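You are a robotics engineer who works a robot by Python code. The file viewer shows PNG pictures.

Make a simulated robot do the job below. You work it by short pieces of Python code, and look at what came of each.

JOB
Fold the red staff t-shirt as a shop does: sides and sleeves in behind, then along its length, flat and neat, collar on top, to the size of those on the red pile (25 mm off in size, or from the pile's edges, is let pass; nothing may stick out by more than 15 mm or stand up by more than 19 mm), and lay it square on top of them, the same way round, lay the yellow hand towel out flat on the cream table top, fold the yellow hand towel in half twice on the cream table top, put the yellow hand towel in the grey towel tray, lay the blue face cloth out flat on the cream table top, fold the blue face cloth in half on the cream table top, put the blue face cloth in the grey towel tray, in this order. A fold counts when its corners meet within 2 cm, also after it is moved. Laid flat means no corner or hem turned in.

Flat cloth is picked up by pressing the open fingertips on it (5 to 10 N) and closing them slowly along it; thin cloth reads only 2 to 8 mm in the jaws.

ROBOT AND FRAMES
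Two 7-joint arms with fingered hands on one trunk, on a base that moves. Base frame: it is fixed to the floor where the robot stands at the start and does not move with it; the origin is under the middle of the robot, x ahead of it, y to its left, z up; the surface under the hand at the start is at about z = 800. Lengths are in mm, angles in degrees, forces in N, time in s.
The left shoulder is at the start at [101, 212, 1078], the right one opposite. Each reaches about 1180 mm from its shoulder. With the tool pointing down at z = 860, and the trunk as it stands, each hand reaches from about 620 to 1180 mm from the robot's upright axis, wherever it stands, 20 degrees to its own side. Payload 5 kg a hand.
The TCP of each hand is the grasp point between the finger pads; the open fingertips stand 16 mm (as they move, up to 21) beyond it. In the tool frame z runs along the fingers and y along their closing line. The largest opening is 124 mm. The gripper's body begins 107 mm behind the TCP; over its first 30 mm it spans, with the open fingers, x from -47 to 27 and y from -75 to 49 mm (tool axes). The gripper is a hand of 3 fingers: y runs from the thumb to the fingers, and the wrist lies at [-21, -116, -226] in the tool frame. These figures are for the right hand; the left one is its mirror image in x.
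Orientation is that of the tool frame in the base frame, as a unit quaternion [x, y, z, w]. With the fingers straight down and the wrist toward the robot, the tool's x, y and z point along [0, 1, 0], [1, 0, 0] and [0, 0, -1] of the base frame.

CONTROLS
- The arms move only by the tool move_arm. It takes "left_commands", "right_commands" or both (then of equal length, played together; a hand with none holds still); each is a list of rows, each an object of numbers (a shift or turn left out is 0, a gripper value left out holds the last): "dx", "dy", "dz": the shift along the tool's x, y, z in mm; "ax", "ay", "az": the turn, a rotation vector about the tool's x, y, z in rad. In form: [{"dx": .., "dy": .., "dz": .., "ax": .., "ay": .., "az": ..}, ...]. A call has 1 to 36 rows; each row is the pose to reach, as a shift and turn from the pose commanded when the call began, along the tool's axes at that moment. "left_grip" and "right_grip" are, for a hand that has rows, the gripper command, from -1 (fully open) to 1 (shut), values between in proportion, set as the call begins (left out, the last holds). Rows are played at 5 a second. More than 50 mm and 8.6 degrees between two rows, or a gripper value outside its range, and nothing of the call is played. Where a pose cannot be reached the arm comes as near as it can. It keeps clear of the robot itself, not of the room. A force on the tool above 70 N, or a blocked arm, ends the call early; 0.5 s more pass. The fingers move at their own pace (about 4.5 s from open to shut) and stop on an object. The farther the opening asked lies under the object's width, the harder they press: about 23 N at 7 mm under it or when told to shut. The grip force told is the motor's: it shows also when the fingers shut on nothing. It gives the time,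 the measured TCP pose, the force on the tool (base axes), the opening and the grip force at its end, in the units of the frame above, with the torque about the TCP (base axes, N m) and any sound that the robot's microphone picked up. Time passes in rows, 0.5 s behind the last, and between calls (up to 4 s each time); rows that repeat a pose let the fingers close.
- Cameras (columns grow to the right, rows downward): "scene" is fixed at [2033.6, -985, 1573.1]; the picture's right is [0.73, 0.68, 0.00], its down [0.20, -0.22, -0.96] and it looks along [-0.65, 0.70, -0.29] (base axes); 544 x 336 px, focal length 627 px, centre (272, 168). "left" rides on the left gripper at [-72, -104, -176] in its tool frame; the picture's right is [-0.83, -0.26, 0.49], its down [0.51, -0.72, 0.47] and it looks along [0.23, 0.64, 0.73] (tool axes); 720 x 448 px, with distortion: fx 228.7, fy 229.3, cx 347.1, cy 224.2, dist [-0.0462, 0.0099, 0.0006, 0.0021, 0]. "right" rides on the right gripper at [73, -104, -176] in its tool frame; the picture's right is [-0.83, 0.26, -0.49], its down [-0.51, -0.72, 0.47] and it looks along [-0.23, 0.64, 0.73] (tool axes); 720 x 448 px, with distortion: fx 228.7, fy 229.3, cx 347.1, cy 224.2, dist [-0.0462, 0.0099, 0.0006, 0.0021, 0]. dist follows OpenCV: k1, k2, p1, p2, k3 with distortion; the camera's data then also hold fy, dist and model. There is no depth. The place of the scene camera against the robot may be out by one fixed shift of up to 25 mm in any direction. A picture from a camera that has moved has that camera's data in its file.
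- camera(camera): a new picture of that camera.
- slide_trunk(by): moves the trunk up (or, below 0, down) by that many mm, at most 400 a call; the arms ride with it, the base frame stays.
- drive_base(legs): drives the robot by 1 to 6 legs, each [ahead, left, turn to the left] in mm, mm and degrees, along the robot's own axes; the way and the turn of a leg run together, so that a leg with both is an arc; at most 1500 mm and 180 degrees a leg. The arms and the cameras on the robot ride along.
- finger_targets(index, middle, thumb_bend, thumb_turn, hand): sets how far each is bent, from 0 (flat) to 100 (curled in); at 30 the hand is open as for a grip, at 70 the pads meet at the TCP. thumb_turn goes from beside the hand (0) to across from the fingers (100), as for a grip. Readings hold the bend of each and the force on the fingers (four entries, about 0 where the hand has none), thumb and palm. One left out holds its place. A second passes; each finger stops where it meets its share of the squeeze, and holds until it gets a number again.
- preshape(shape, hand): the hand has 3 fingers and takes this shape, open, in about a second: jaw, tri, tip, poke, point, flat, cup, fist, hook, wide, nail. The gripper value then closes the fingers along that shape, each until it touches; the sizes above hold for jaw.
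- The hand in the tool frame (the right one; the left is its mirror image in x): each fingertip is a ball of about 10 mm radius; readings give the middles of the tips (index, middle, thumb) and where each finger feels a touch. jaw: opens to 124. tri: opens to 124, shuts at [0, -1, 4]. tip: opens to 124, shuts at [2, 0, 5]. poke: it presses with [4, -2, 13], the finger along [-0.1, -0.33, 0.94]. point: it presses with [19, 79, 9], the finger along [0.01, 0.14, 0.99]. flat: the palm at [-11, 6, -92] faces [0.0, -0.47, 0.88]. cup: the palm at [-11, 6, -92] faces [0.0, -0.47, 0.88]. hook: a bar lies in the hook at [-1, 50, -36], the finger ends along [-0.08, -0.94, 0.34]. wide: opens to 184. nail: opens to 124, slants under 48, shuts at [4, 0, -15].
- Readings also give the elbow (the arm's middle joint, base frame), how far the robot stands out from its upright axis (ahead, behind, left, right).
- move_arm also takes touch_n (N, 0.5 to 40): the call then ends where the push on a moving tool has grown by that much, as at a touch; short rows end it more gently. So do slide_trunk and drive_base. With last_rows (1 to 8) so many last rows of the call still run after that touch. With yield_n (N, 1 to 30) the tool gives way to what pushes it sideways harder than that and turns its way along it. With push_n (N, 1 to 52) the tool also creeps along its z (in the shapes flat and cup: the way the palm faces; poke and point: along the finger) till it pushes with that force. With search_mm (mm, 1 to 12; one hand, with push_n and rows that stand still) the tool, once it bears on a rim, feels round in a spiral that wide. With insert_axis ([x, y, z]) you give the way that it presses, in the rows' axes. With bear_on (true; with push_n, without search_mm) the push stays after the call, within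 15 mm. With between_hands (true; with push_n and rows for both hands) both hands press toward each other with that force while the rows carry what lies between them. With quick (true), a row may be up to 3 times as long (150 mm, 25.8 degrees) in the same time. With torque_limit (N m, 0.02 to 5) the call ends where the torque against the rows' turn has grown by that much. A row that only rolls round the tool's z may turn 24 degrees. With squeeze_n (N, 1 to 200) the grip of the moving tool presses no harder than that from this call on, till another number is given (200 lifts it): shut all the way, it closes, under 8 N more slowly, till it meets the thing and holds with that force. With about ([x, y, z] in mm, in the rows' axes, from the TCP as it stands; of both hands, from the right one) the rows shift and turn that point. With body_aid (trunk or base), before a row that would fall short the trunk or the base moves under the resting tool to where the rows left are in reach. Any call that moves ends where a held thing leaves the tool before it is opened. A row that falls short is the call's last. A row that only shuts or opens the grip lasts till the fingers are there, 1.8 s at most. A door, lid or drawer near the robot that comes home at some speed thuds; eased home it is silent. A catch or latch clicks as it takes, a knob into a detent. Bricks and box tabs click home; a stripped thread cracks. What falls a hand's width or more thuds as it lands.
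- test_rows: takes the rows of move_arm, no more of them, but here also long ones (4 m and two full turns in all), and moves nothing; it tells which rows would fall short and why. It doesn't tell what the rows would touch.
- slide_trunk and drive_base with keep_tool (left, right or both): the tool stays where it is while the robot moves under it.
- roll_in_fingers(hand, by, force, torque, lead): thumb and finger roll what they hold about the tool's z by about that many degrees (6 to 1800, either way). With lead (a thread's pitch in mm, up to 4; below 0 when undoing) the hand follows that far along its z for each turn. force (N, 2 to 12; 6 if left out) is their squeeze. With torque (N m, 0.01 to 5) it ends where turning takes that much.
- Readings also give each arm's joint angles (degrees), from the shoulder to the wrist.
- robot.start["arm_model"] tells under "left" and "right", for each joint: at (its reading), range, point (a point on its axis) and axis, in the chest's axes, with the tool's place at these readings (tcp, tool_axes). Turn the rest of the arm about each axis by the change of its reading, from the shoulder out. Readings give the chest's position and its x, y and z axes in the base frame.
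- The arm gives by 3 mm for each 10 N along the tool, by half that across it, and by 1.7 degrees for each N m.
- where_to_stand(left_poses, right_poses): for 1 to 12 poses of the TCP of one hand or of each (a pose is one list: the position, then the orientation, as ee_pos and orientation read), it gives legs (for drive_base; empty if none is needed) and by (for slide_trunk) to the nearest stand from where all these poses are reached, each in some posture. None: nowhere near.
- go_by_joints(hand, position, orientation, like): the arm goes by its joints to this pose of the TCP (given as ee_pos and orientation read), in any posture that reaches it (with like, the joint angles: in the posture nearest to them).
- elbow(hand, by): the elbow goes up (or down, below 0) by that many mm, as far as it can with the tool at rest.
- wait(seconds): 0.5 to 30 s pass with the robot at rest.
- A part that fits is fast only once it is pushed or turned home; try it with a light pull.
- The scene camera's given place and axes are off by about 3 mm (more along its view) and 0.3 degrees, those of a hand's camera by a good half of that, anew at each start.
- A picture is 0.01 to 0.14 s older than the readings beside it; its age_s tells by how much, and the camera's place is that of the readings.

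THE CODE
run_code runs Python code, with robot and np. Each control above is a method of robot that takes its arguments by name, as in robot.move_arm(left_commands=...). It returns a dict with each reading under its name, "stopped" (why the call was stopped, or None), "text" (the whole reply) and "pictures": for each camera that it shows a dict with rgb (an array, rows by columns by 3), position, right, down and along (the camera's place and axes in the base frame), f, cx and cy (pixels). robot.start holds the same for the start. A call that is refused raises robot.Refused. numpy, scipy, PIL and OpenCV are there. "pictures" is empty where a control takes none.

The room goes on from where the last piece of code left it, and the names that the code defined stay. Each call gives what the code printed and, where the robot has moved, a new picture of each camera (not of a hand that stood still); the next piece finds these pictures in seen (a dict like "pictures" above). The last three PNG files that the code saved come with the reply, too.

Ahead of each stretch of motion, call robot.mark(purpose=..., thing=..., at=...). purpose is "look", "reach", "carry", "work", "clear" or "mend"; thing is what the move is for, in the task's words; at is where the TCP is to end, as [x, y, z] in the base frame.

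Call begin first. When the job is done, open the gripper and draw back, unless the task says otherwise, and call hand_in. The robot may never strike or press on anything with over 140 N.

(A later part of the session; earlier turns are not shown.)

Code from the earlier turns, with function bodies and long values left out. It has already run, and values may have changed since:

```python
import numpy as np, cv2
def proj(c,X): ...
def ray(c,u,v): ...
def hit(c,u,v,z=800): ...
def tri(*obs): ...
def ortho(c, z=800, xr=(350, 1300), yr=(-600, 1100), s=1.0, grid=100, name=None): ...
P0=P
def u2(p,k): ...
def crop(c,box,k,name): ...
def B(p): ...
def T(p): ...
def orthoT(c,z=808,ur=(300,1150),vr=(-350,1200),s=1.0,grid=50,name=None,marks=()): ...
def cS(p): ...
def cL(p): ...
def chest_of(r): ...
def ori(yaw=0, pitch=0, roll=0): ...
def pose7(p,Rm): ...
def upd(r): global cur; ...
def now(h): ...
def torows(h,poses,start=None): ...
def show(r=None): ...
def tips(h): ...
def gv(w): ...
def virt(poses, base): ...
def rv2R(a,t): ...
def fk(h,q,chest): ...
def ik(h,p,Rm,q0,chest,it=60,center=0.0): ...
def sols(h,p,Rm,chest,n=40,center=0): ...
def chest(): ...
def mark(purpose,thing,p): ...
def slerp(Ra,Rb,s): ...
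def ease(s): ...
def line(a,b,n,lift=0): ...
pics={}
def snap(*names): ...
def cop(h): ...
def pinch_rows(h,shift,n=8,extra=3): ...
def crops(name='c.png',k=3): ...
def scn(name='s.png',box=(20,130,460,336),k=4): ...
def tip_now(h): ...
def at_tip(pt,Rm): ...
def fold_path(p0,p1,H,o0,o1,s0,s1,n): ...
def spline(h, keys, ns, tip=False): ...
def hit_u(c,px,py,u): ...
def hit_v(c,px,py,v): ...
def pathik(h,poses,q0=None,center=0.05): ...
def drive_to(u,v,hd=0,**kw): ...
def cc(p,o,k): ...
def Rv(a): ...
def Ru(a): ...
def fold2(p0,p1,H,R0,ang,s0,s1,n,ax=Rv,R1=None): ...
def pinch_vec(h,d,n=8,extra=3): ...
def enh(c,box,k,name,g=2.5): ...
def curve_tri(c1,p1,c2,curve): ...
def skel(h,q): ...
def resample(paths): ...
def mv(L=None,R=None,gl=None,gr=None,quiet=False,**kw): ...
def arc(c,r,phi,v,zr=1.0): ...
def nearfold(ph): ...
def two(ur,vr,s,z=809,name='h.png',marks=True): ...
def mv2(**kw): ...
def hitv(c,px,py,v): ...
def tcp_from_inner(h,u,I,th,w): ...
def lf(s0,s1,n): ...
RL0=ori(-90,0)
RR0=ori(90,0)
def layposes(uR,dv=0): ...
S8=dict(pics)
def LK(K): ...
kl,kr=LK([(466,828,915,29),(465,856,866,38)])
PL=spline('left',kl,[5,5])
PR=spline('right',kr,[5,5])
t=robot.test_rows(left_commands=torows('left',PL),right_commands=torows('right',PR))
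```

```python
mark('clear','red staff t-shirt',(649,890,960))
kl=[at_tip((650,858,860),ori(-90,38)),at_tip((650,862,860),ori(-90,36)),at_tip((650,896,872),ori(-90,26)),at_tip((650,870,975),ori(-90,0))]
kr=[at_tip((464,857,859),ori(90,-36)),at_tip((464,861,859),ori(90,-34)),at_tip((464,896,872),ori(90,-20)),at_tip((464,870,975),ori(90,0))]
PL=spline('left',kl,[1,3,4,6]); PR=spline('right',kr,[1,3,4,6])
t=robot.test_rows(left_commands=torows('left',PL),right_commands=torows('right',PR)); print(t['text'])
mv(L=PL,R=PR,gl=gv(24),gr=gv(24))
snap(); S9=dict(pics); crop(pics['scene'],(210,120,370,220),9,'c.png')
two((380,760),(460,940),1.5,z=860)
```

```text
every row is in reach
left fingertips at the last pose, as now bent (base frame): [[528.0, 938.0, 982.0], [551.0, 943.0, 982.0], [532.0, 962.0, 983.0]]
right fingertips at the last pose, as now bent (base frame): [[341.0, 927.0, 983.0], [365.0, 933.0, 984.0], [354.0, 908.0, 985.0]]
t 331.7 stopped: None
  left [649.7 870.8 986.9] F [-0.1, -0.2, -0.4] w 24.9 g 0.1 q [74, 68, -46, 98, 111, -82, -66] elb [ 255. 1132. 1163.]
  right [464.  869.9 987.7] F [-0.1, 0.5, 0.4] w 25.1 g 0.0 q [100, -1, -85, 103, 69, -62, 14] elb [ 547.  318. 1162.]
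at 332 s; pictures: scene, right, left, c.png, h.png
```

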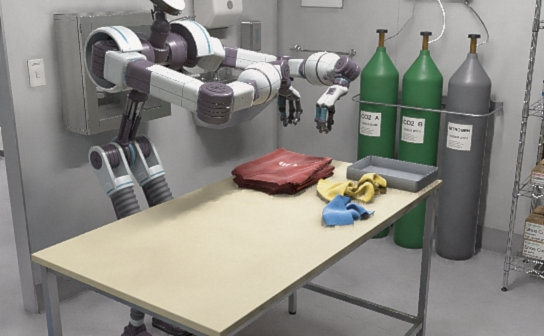

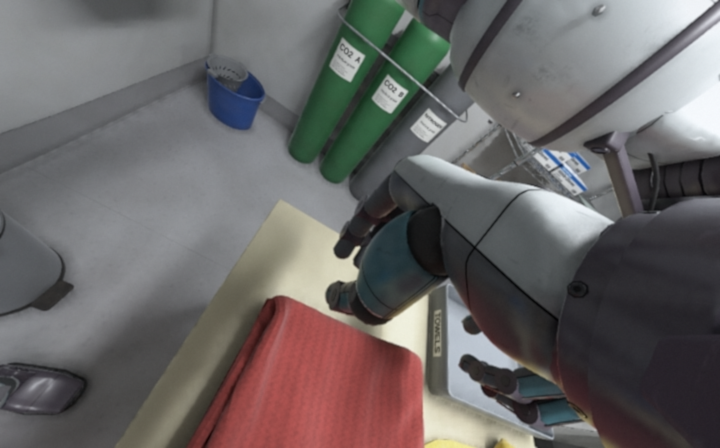

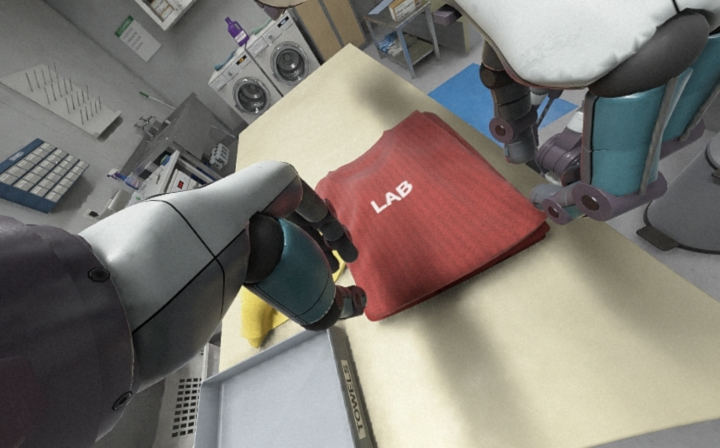

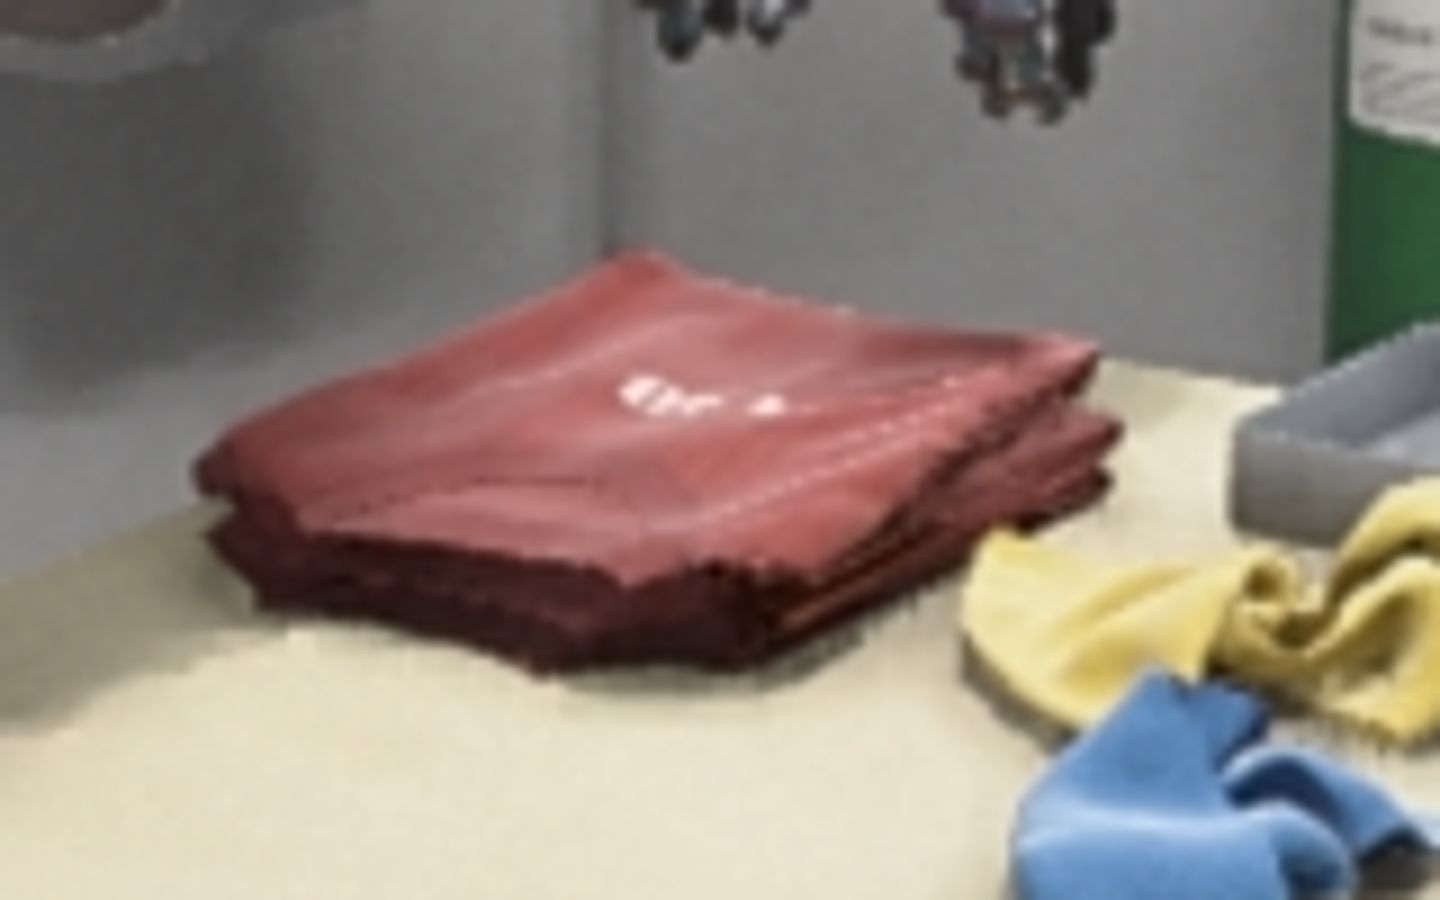

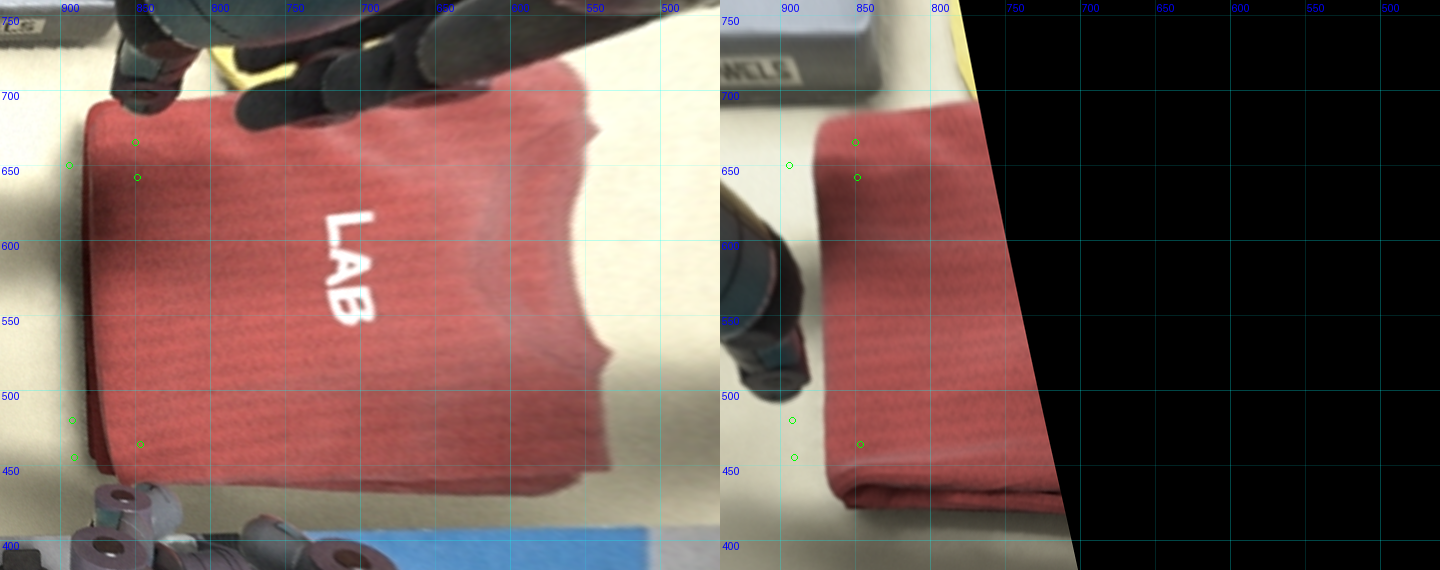

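```python
crop(pics['left'],(300,95,570,335),5,'a.png'); crop(pics['right'],(180,280,440,448),5,'b.png')
sc=pics['scene']; L=pics['left']; Rr=pics['right']
S=lambda p:(sc,*cc(p,(210,120),9))
for nm,ps,pl in [('logoB',(640,393),(405,189)),('logoL',(765,404),(377,207)),('near tip',(305,530),(385,131)),('far tip',(625,585),(330,172)),('near sh',(195,470),(417,110)),('near fold',(640,250),(541,216)),('far fold',(1098,347),(371,318))]:
    X,e=tri(S(ps),(L,*pl)); print(nm,T(X).round(0),e)
for nm,pl,pr in [('near fold',(543,219),(277,297)),('far fold',(371,318),(417,352))]:
    X,e=tri((L,*pl),(Rr,*pr)); print(nm,T(X).round(0),e)
```

```text
logoB [549. 704. 862.] [np.float64(8.2), np.float64(8.2)]
logoL [607. 713. 867.] [np.float64(5.7), np.float64(5.7)]
near tip [515. 507. 845.] [np.float64(6.0), np.float64(6.0)]
far tip [670. 522. 848.] [np.float64(8.1), np.float64(8.1)]
near sh [440. 524. 854.] [np.float64(3.8), np.float64(3.8)]
near fold [441. 858. 875.] [np.float64(8.0), np.float64(8.0)]
far fold [678. 877. 869.] [np.float64(6.9), np.float64(6.9)]
near fold [437. 862. 854.] [np.float64(4.8), np.float64(4.8)]
far fold [683. 880. 854.] [np.float64(6.6), np.float64(6.6)]
at 332 s; pictures: a.png, b.png
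```

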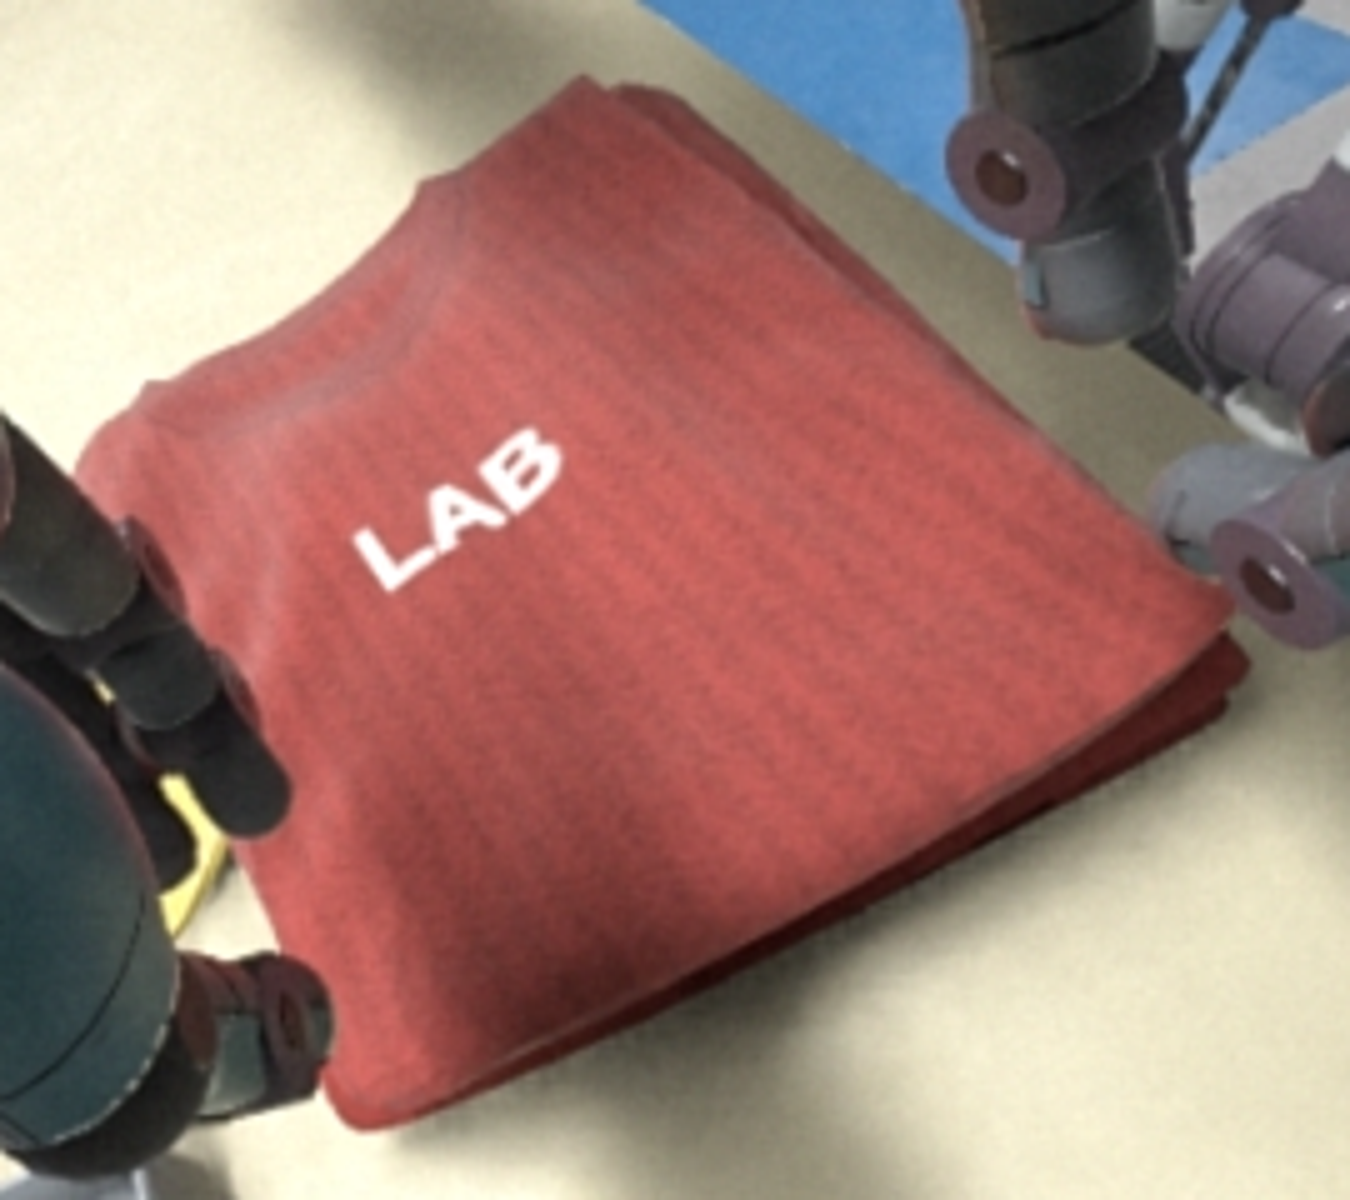

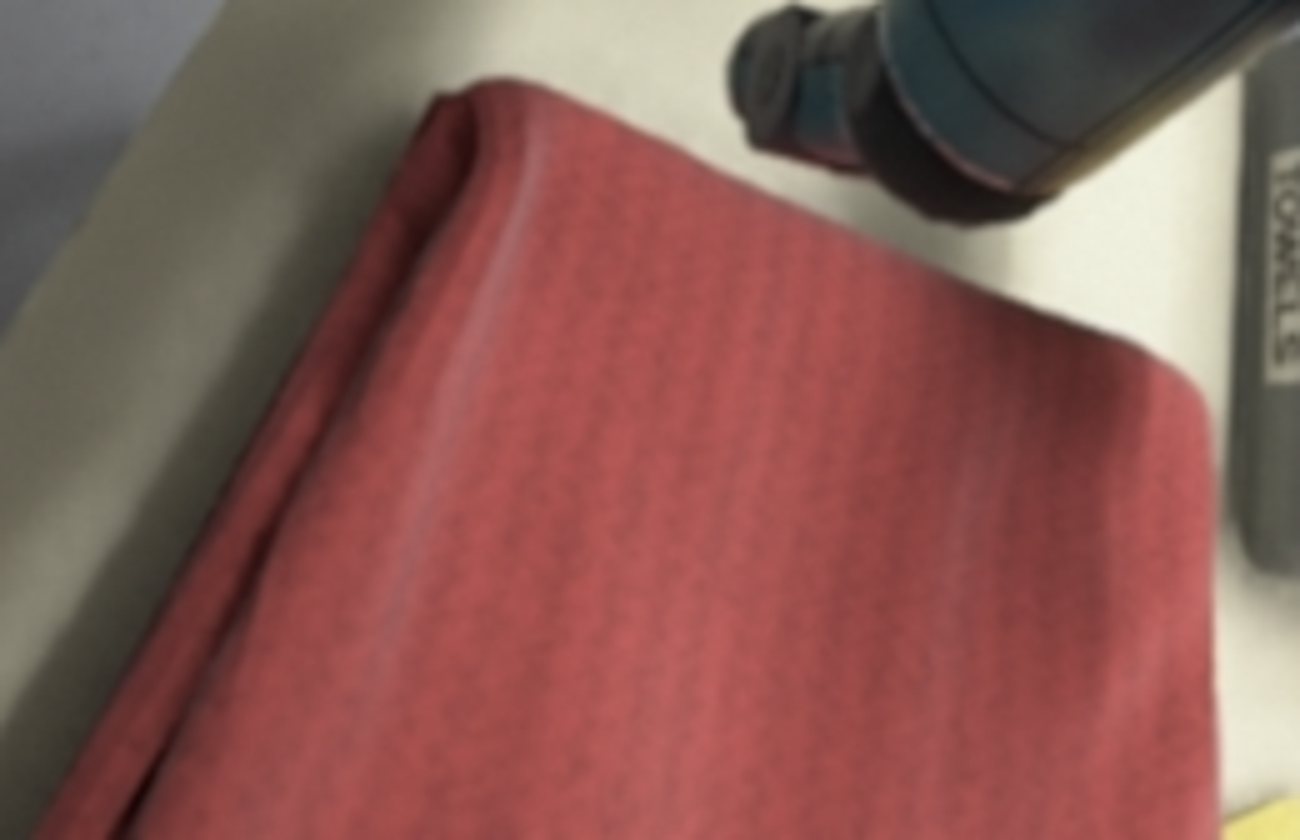

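```python
def zscene(c,px,u,v):
    d=T(ray(c,*px)); p=T(c['position']); t=((u-p[0])*d[0]+(v-p[1])*d[1])/(d[0]**2+d[1]**2); X=p+t*d; return round(X[2],1),round(float(np.hypot(X[0]-u,X[1]-v)),1)
for nm,ps,uv in [('logoB',(640,393),(549,704)),('logoL',(765,404),(607,710)),('near fold',(640,247),(447,862)),('mid fold',(870,315),(560,868)),('far fold',(1090,340),(675,872)),('near side',(410,365),(447,690))]:
    print(nm,zscene(sc,cc(ps,(210,120),9),*uv))
print('pile logo',zscene(P0['scene'],(288,171),560,700))
mark('work','red staff t-shirt: press the fold flat',(668,845,865))
mv2(L=spline('left',[((668,843,880),RL0)],[6]),R=spline('right',[((447,835,880),RR0)],[6]),quiet=True)
mv2(L=spline('left',[((668,843,862),RL0)],[3]),R=spline('right',[((447,835,862),RR0)],[3]),touch_n=6)
mv2(L=pinch_vec('left',(0,0,0),5,2),R=pinch_vec('right',(0,0,0),5,2),push_n=12)
snap(); crop(pics['scene'],(210,120,370,220),9,'c.png')
```

```text
logoB (np.float64(865.8), 7.1)
logoL (np.float64(869.5), 4.2)
near fold (np.float64(880.6), 14.4)
mid fold (np.float64(865.0), 5.1)
far fold (np.float64(871.6), 5.9)
near side (np.float64(864.4), 17.8)
pile logo (np.float64(837.0), 15.0)
t 335.1 stopped: stopped in row 3 (left hand): the force on the tool changed by as much as was asked; the commanded pose now lies on the row's line, as far along as the tool got
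  left [667.4 842.5 865.4] F [0.9, -0.5, 3.3] w 25.3 g 0.1 q [68, 63, -50, 93, 105, -74, -72] elb [ 272. 1109. 1115.]
  right [446.2 835.6 865.3] F [0.4, 0.9, 4.2] w 21.9 g 0.0 q [91, 3, -93, 105, 59, -55, 14] elb [ 525.  279. 1090.]
!! stopped in row 3 (left hand): the force on the tool changed by as much as was asked; the commanded pose now lies on the row's line, as far along as the tool got []
Traceback (most recent call last):
  File "code126", line 8, in <module>
    mv2(L=spline('left',[((668,843,862),RL0)],[3]),R=spline('right',[((447,835,862),RR0)],[3]),touch_n=6)
    ~~~^^^^^^^^^^^^^^^^^^^^^^^^^^^^^^^^^^^^^^^^^^^^^^^^^^^^^^^^^^^^^^^^^^^^^^^^^^^^^^^^^^^^^^^^^^^^^^^^^^
  File "code103", line 3, in mv2
    if r['stopped']: raise RuntimeError('stopped: '+r['stopped'])
                     ^^^^^^^^^^^^^^^^^^^^^^^^^^^^^^^^^^^^^^^^^^^^
RuntimeError: stopped: stopped in row 3 (left hand): the force on the tool changed by as much as was asked; the commanded pose now lies on the row's line, as far along as the tool got
at 335 s; pictures: scene, right, left
```

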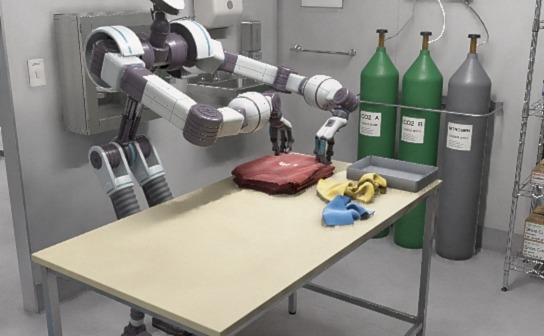

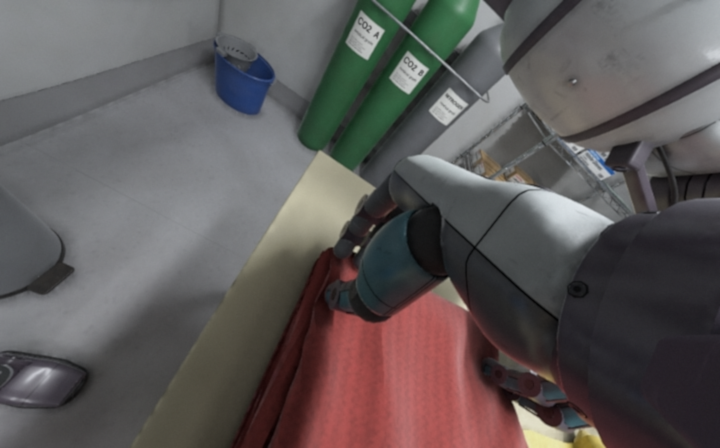

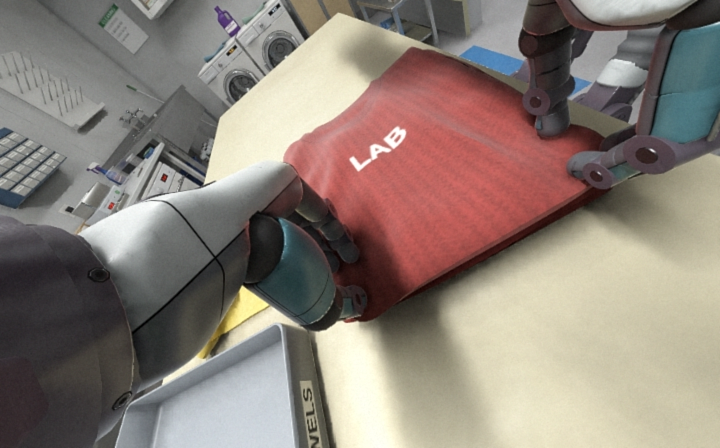

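```python
mv(L=pinch_vec('left',(0,0,0),6,2),R=pinch_vec('right',(0,0,0),6,2),push_n=12)
mark('clear','red staff t-shirt',(668,843,950))
mv(L=spline('left',[((668,843,950),RL0)],[5]),R=spline('right',[((447,835,950),RR0)],[5]))
snap(); crop(pics['scene'],(210,120,370,220),9,'c.png'); crop(pics['right'],(180,260,440,448),5,'b.png')
```

```text
t 337.4 stopped: None
  left [666.9 842.5 863.7] F [1.1, -0.2, 11.9] w 22.4 g 0.1 q [68, 62, -50, 93, 105, -74, -72] elb [ 272. 1108. 1114.]
  right [445.8 836.6 861.9] F [0.2, 2.4, 12.9] w 21.1 g 1.0 q [91, 3, -93, 105, 59, -55, 14] elb [ 523.  281. 1087.]
t 338.9 stopped: None
  left [668.7 843.5 944.1] F [-0.1, -0.3, -0.1] w 22.4 g 0.2 q [73, 64, -48, 96, 107, -80, -66] elb [ 278. 1113. 1138.]
  right [447.5 834.6 944.6] F [0.0, 0.5, 0.2] w 25.3 g 0.1 q [97, 3, -88, 108, 64, -61, 16] elb [ 541.  286. 1135.]
at 339 s; pictures: scene, right, left, c.png, b.png
```

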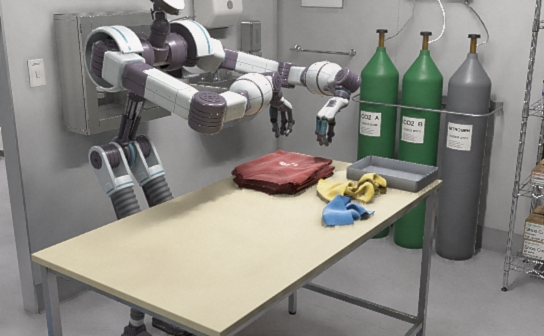

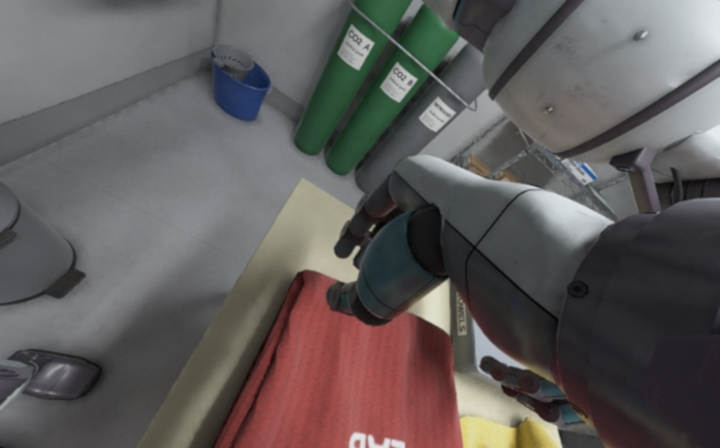

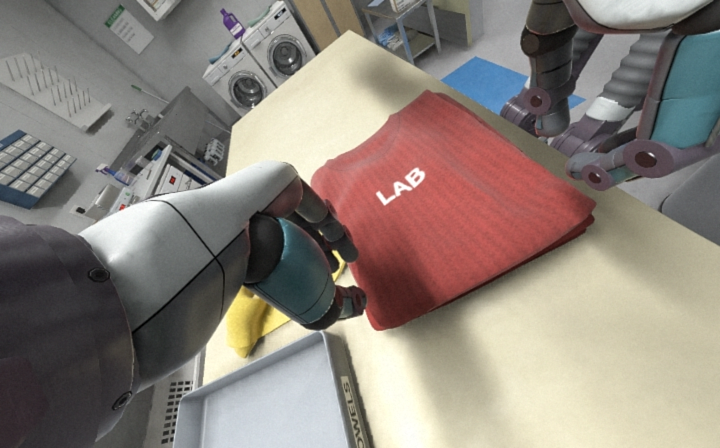

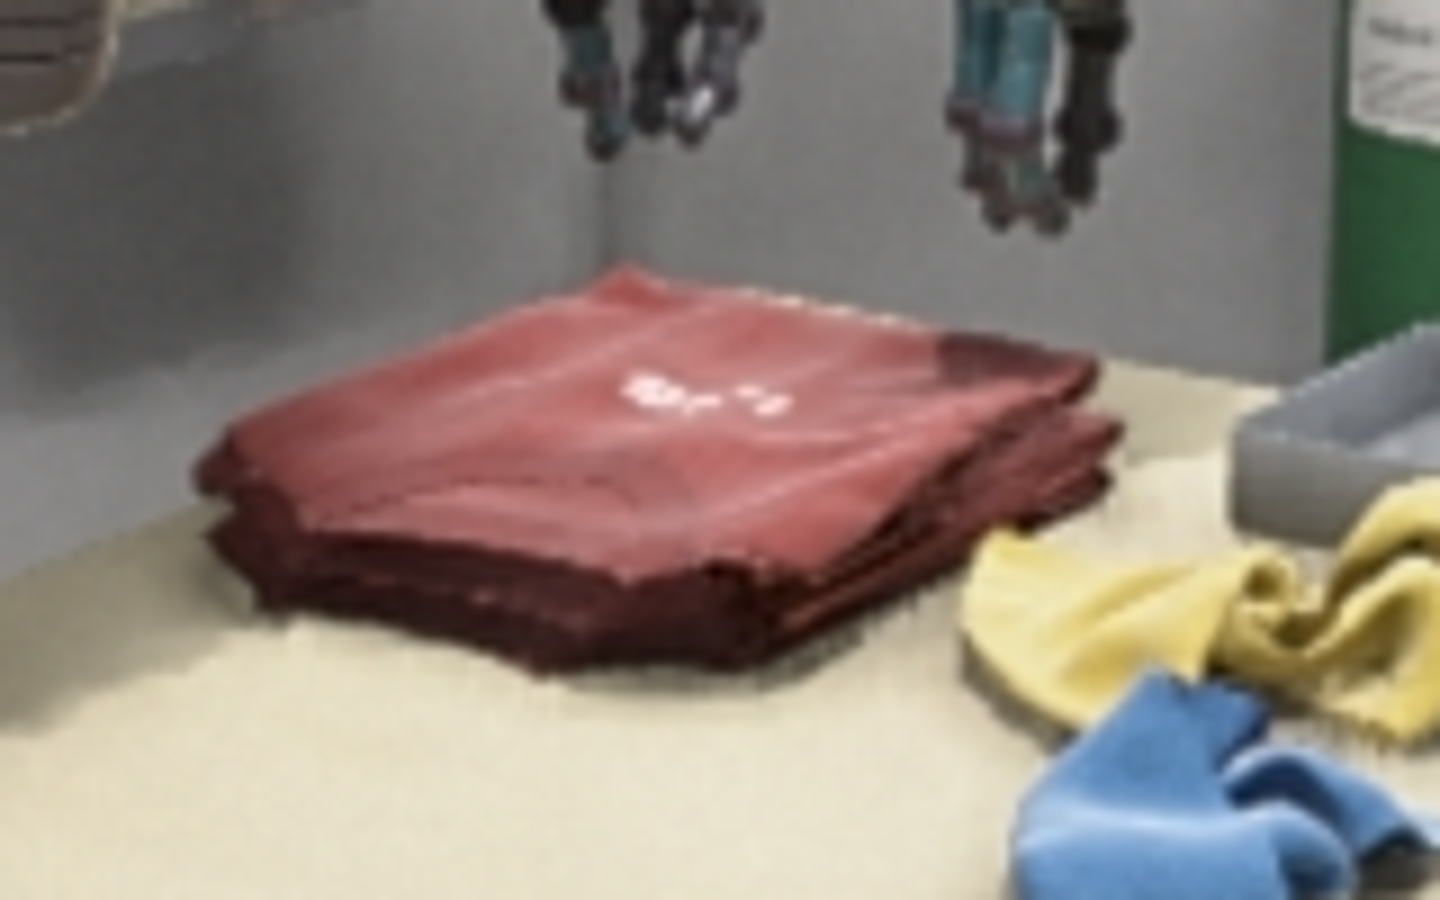

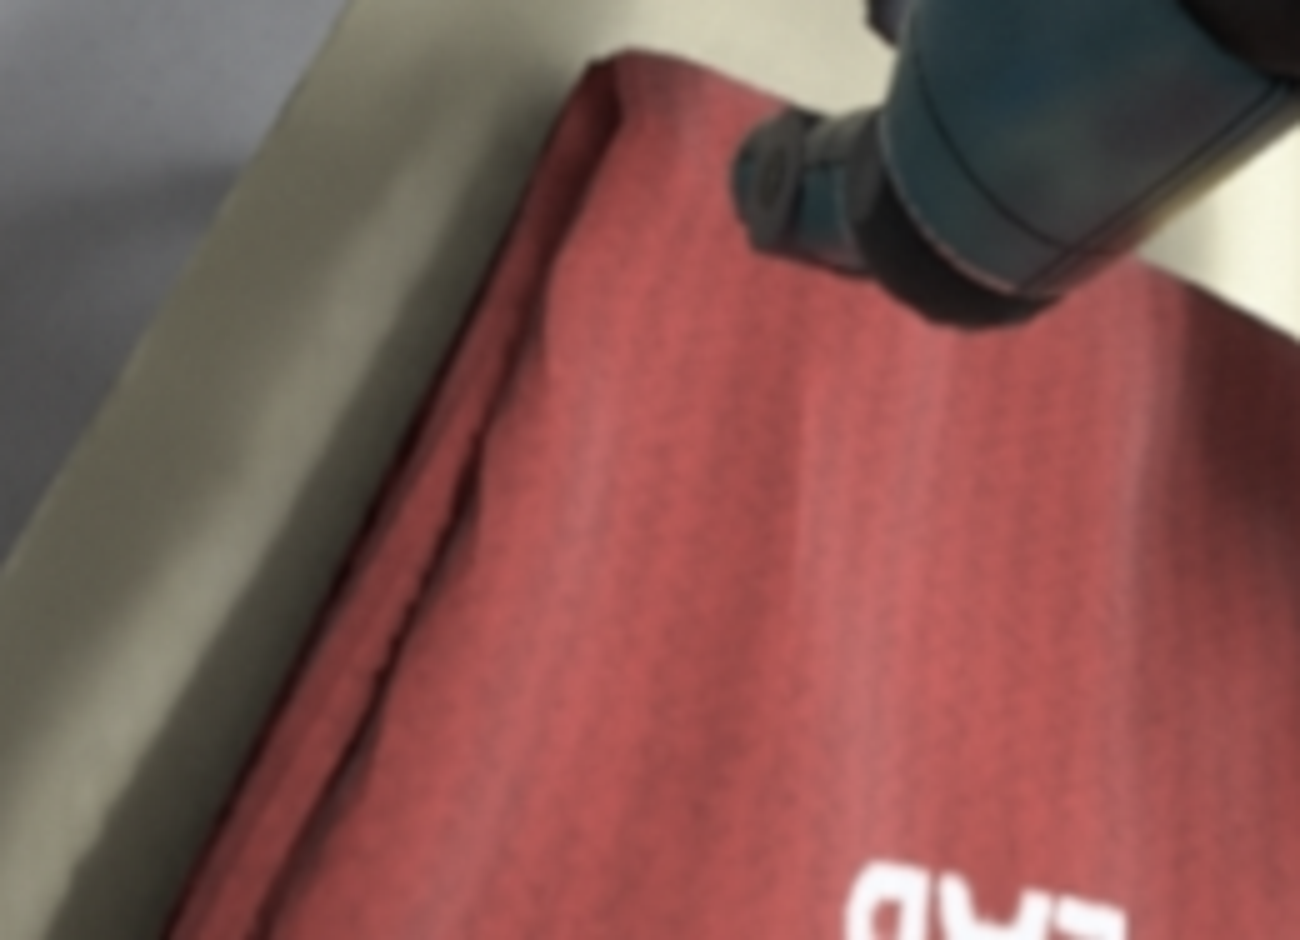

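```python
import inspect
snap()
from PIL import Image
for k in ['scene','left','right']:
    im=Image.fromarray(pics[k]['rgb']); im=im.resize((im.width*2,im.height*2),Image.LANCZOS); im.save(k+'_x.png')
```

```text
at 339 s; pictures: scene_x.png, left_x.png, right_x.png
```

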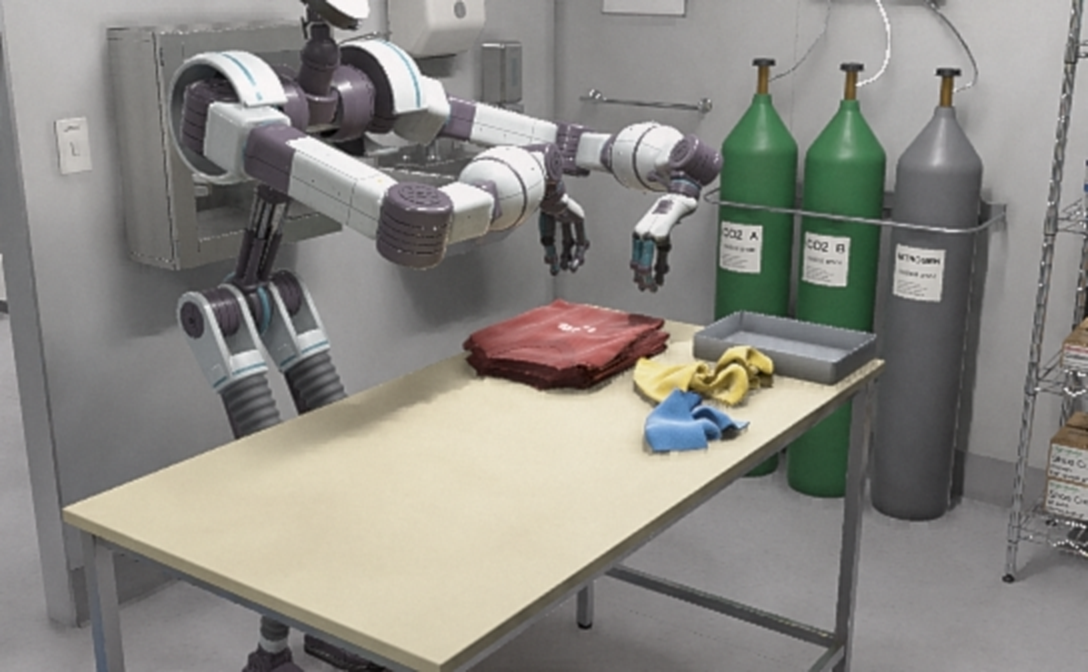

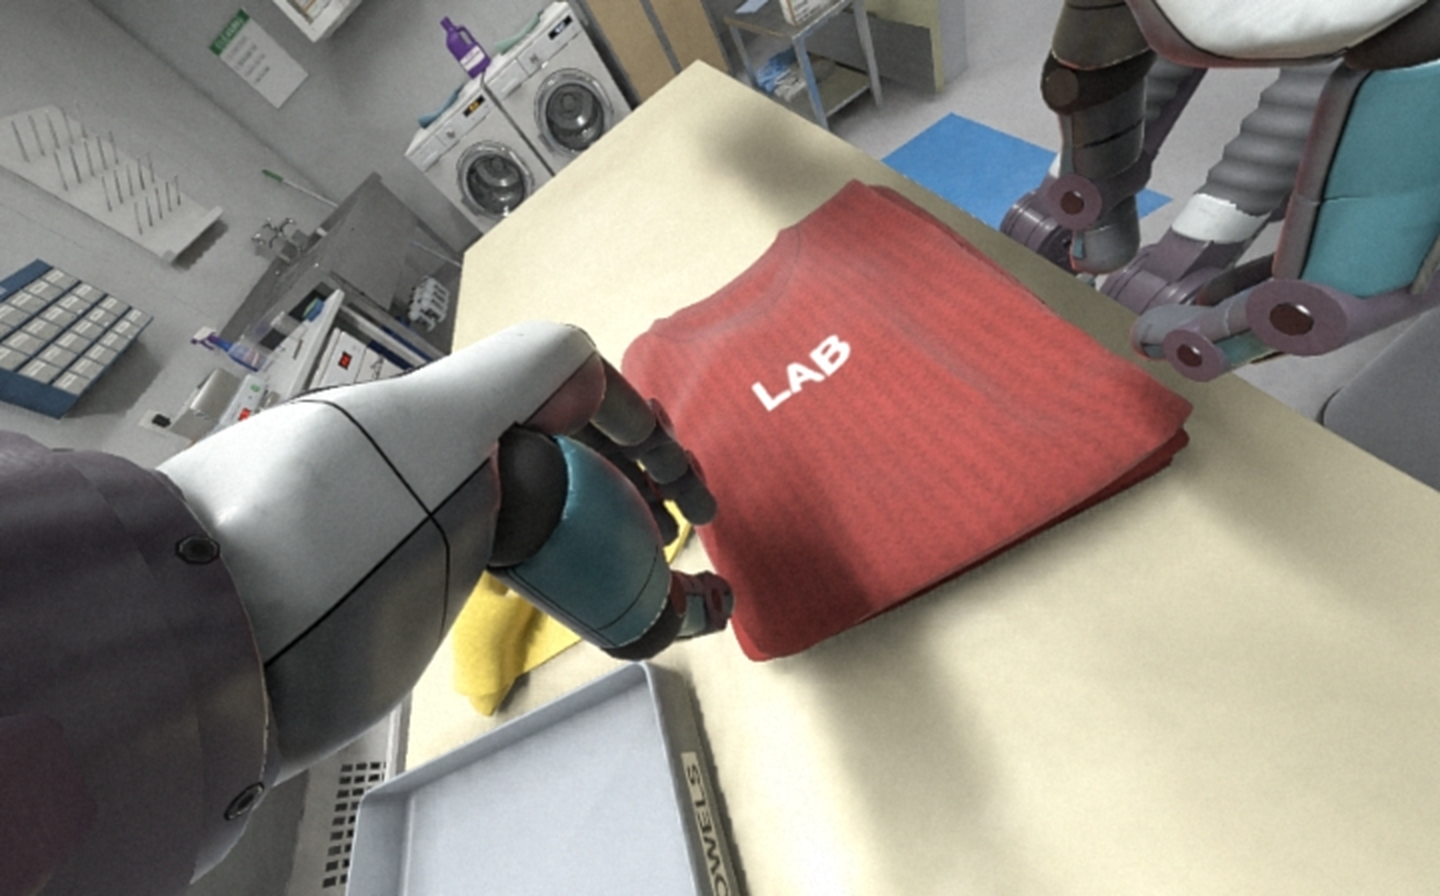

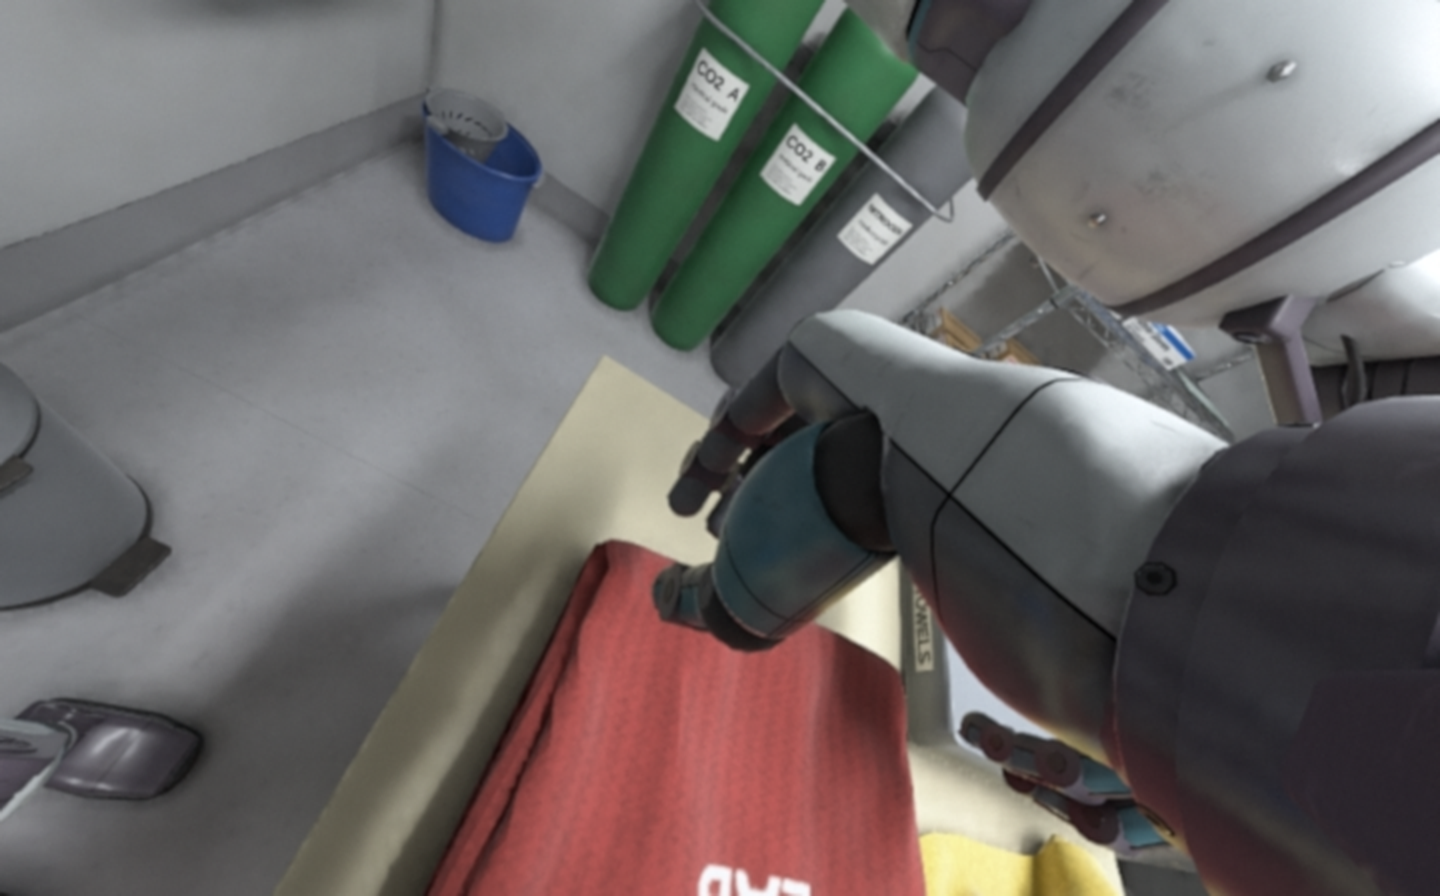

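```python
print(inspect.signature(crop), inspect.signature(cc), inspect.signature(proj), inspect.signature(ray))
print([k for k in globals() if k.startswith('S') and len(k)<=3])
for nm in ['S5','S6','S7','S8','S9']:
    S=globals()[nm]
    for cam in ['left','right']:
        if cam in S:
            c=S[cam]; print(nm,cam,np.round(T(np.array(c['position']))))
im=Image.fromarray(pics['scene']['rgb']).crop((305,150,405,235)).resize((1200,1020),Image.BICUBIC); im.save('a.png')
Image.fromarray(S8['left']['rgb']).resize((1440,896),Image.LANCZOS).save('b.png')
Image.fromarray(S9['left']['rgb']).resize((1440,896),Image.LANCZOS).save('c.png')
```

```text
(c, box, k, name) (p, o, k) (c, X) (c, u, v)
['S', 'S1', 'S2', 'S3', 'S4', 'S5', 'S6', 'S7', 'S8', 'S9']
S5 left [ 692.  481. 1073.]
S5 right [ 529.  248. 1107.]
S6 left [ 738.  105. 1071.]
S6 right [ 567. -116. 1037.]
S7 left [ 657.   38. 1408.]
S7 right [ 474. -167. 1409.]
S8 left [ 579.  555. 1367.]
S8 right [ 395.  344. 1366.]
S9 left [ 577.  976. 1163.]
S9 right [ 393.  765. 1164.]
at 339 s; pictures: a.png, b.png, c.png
```

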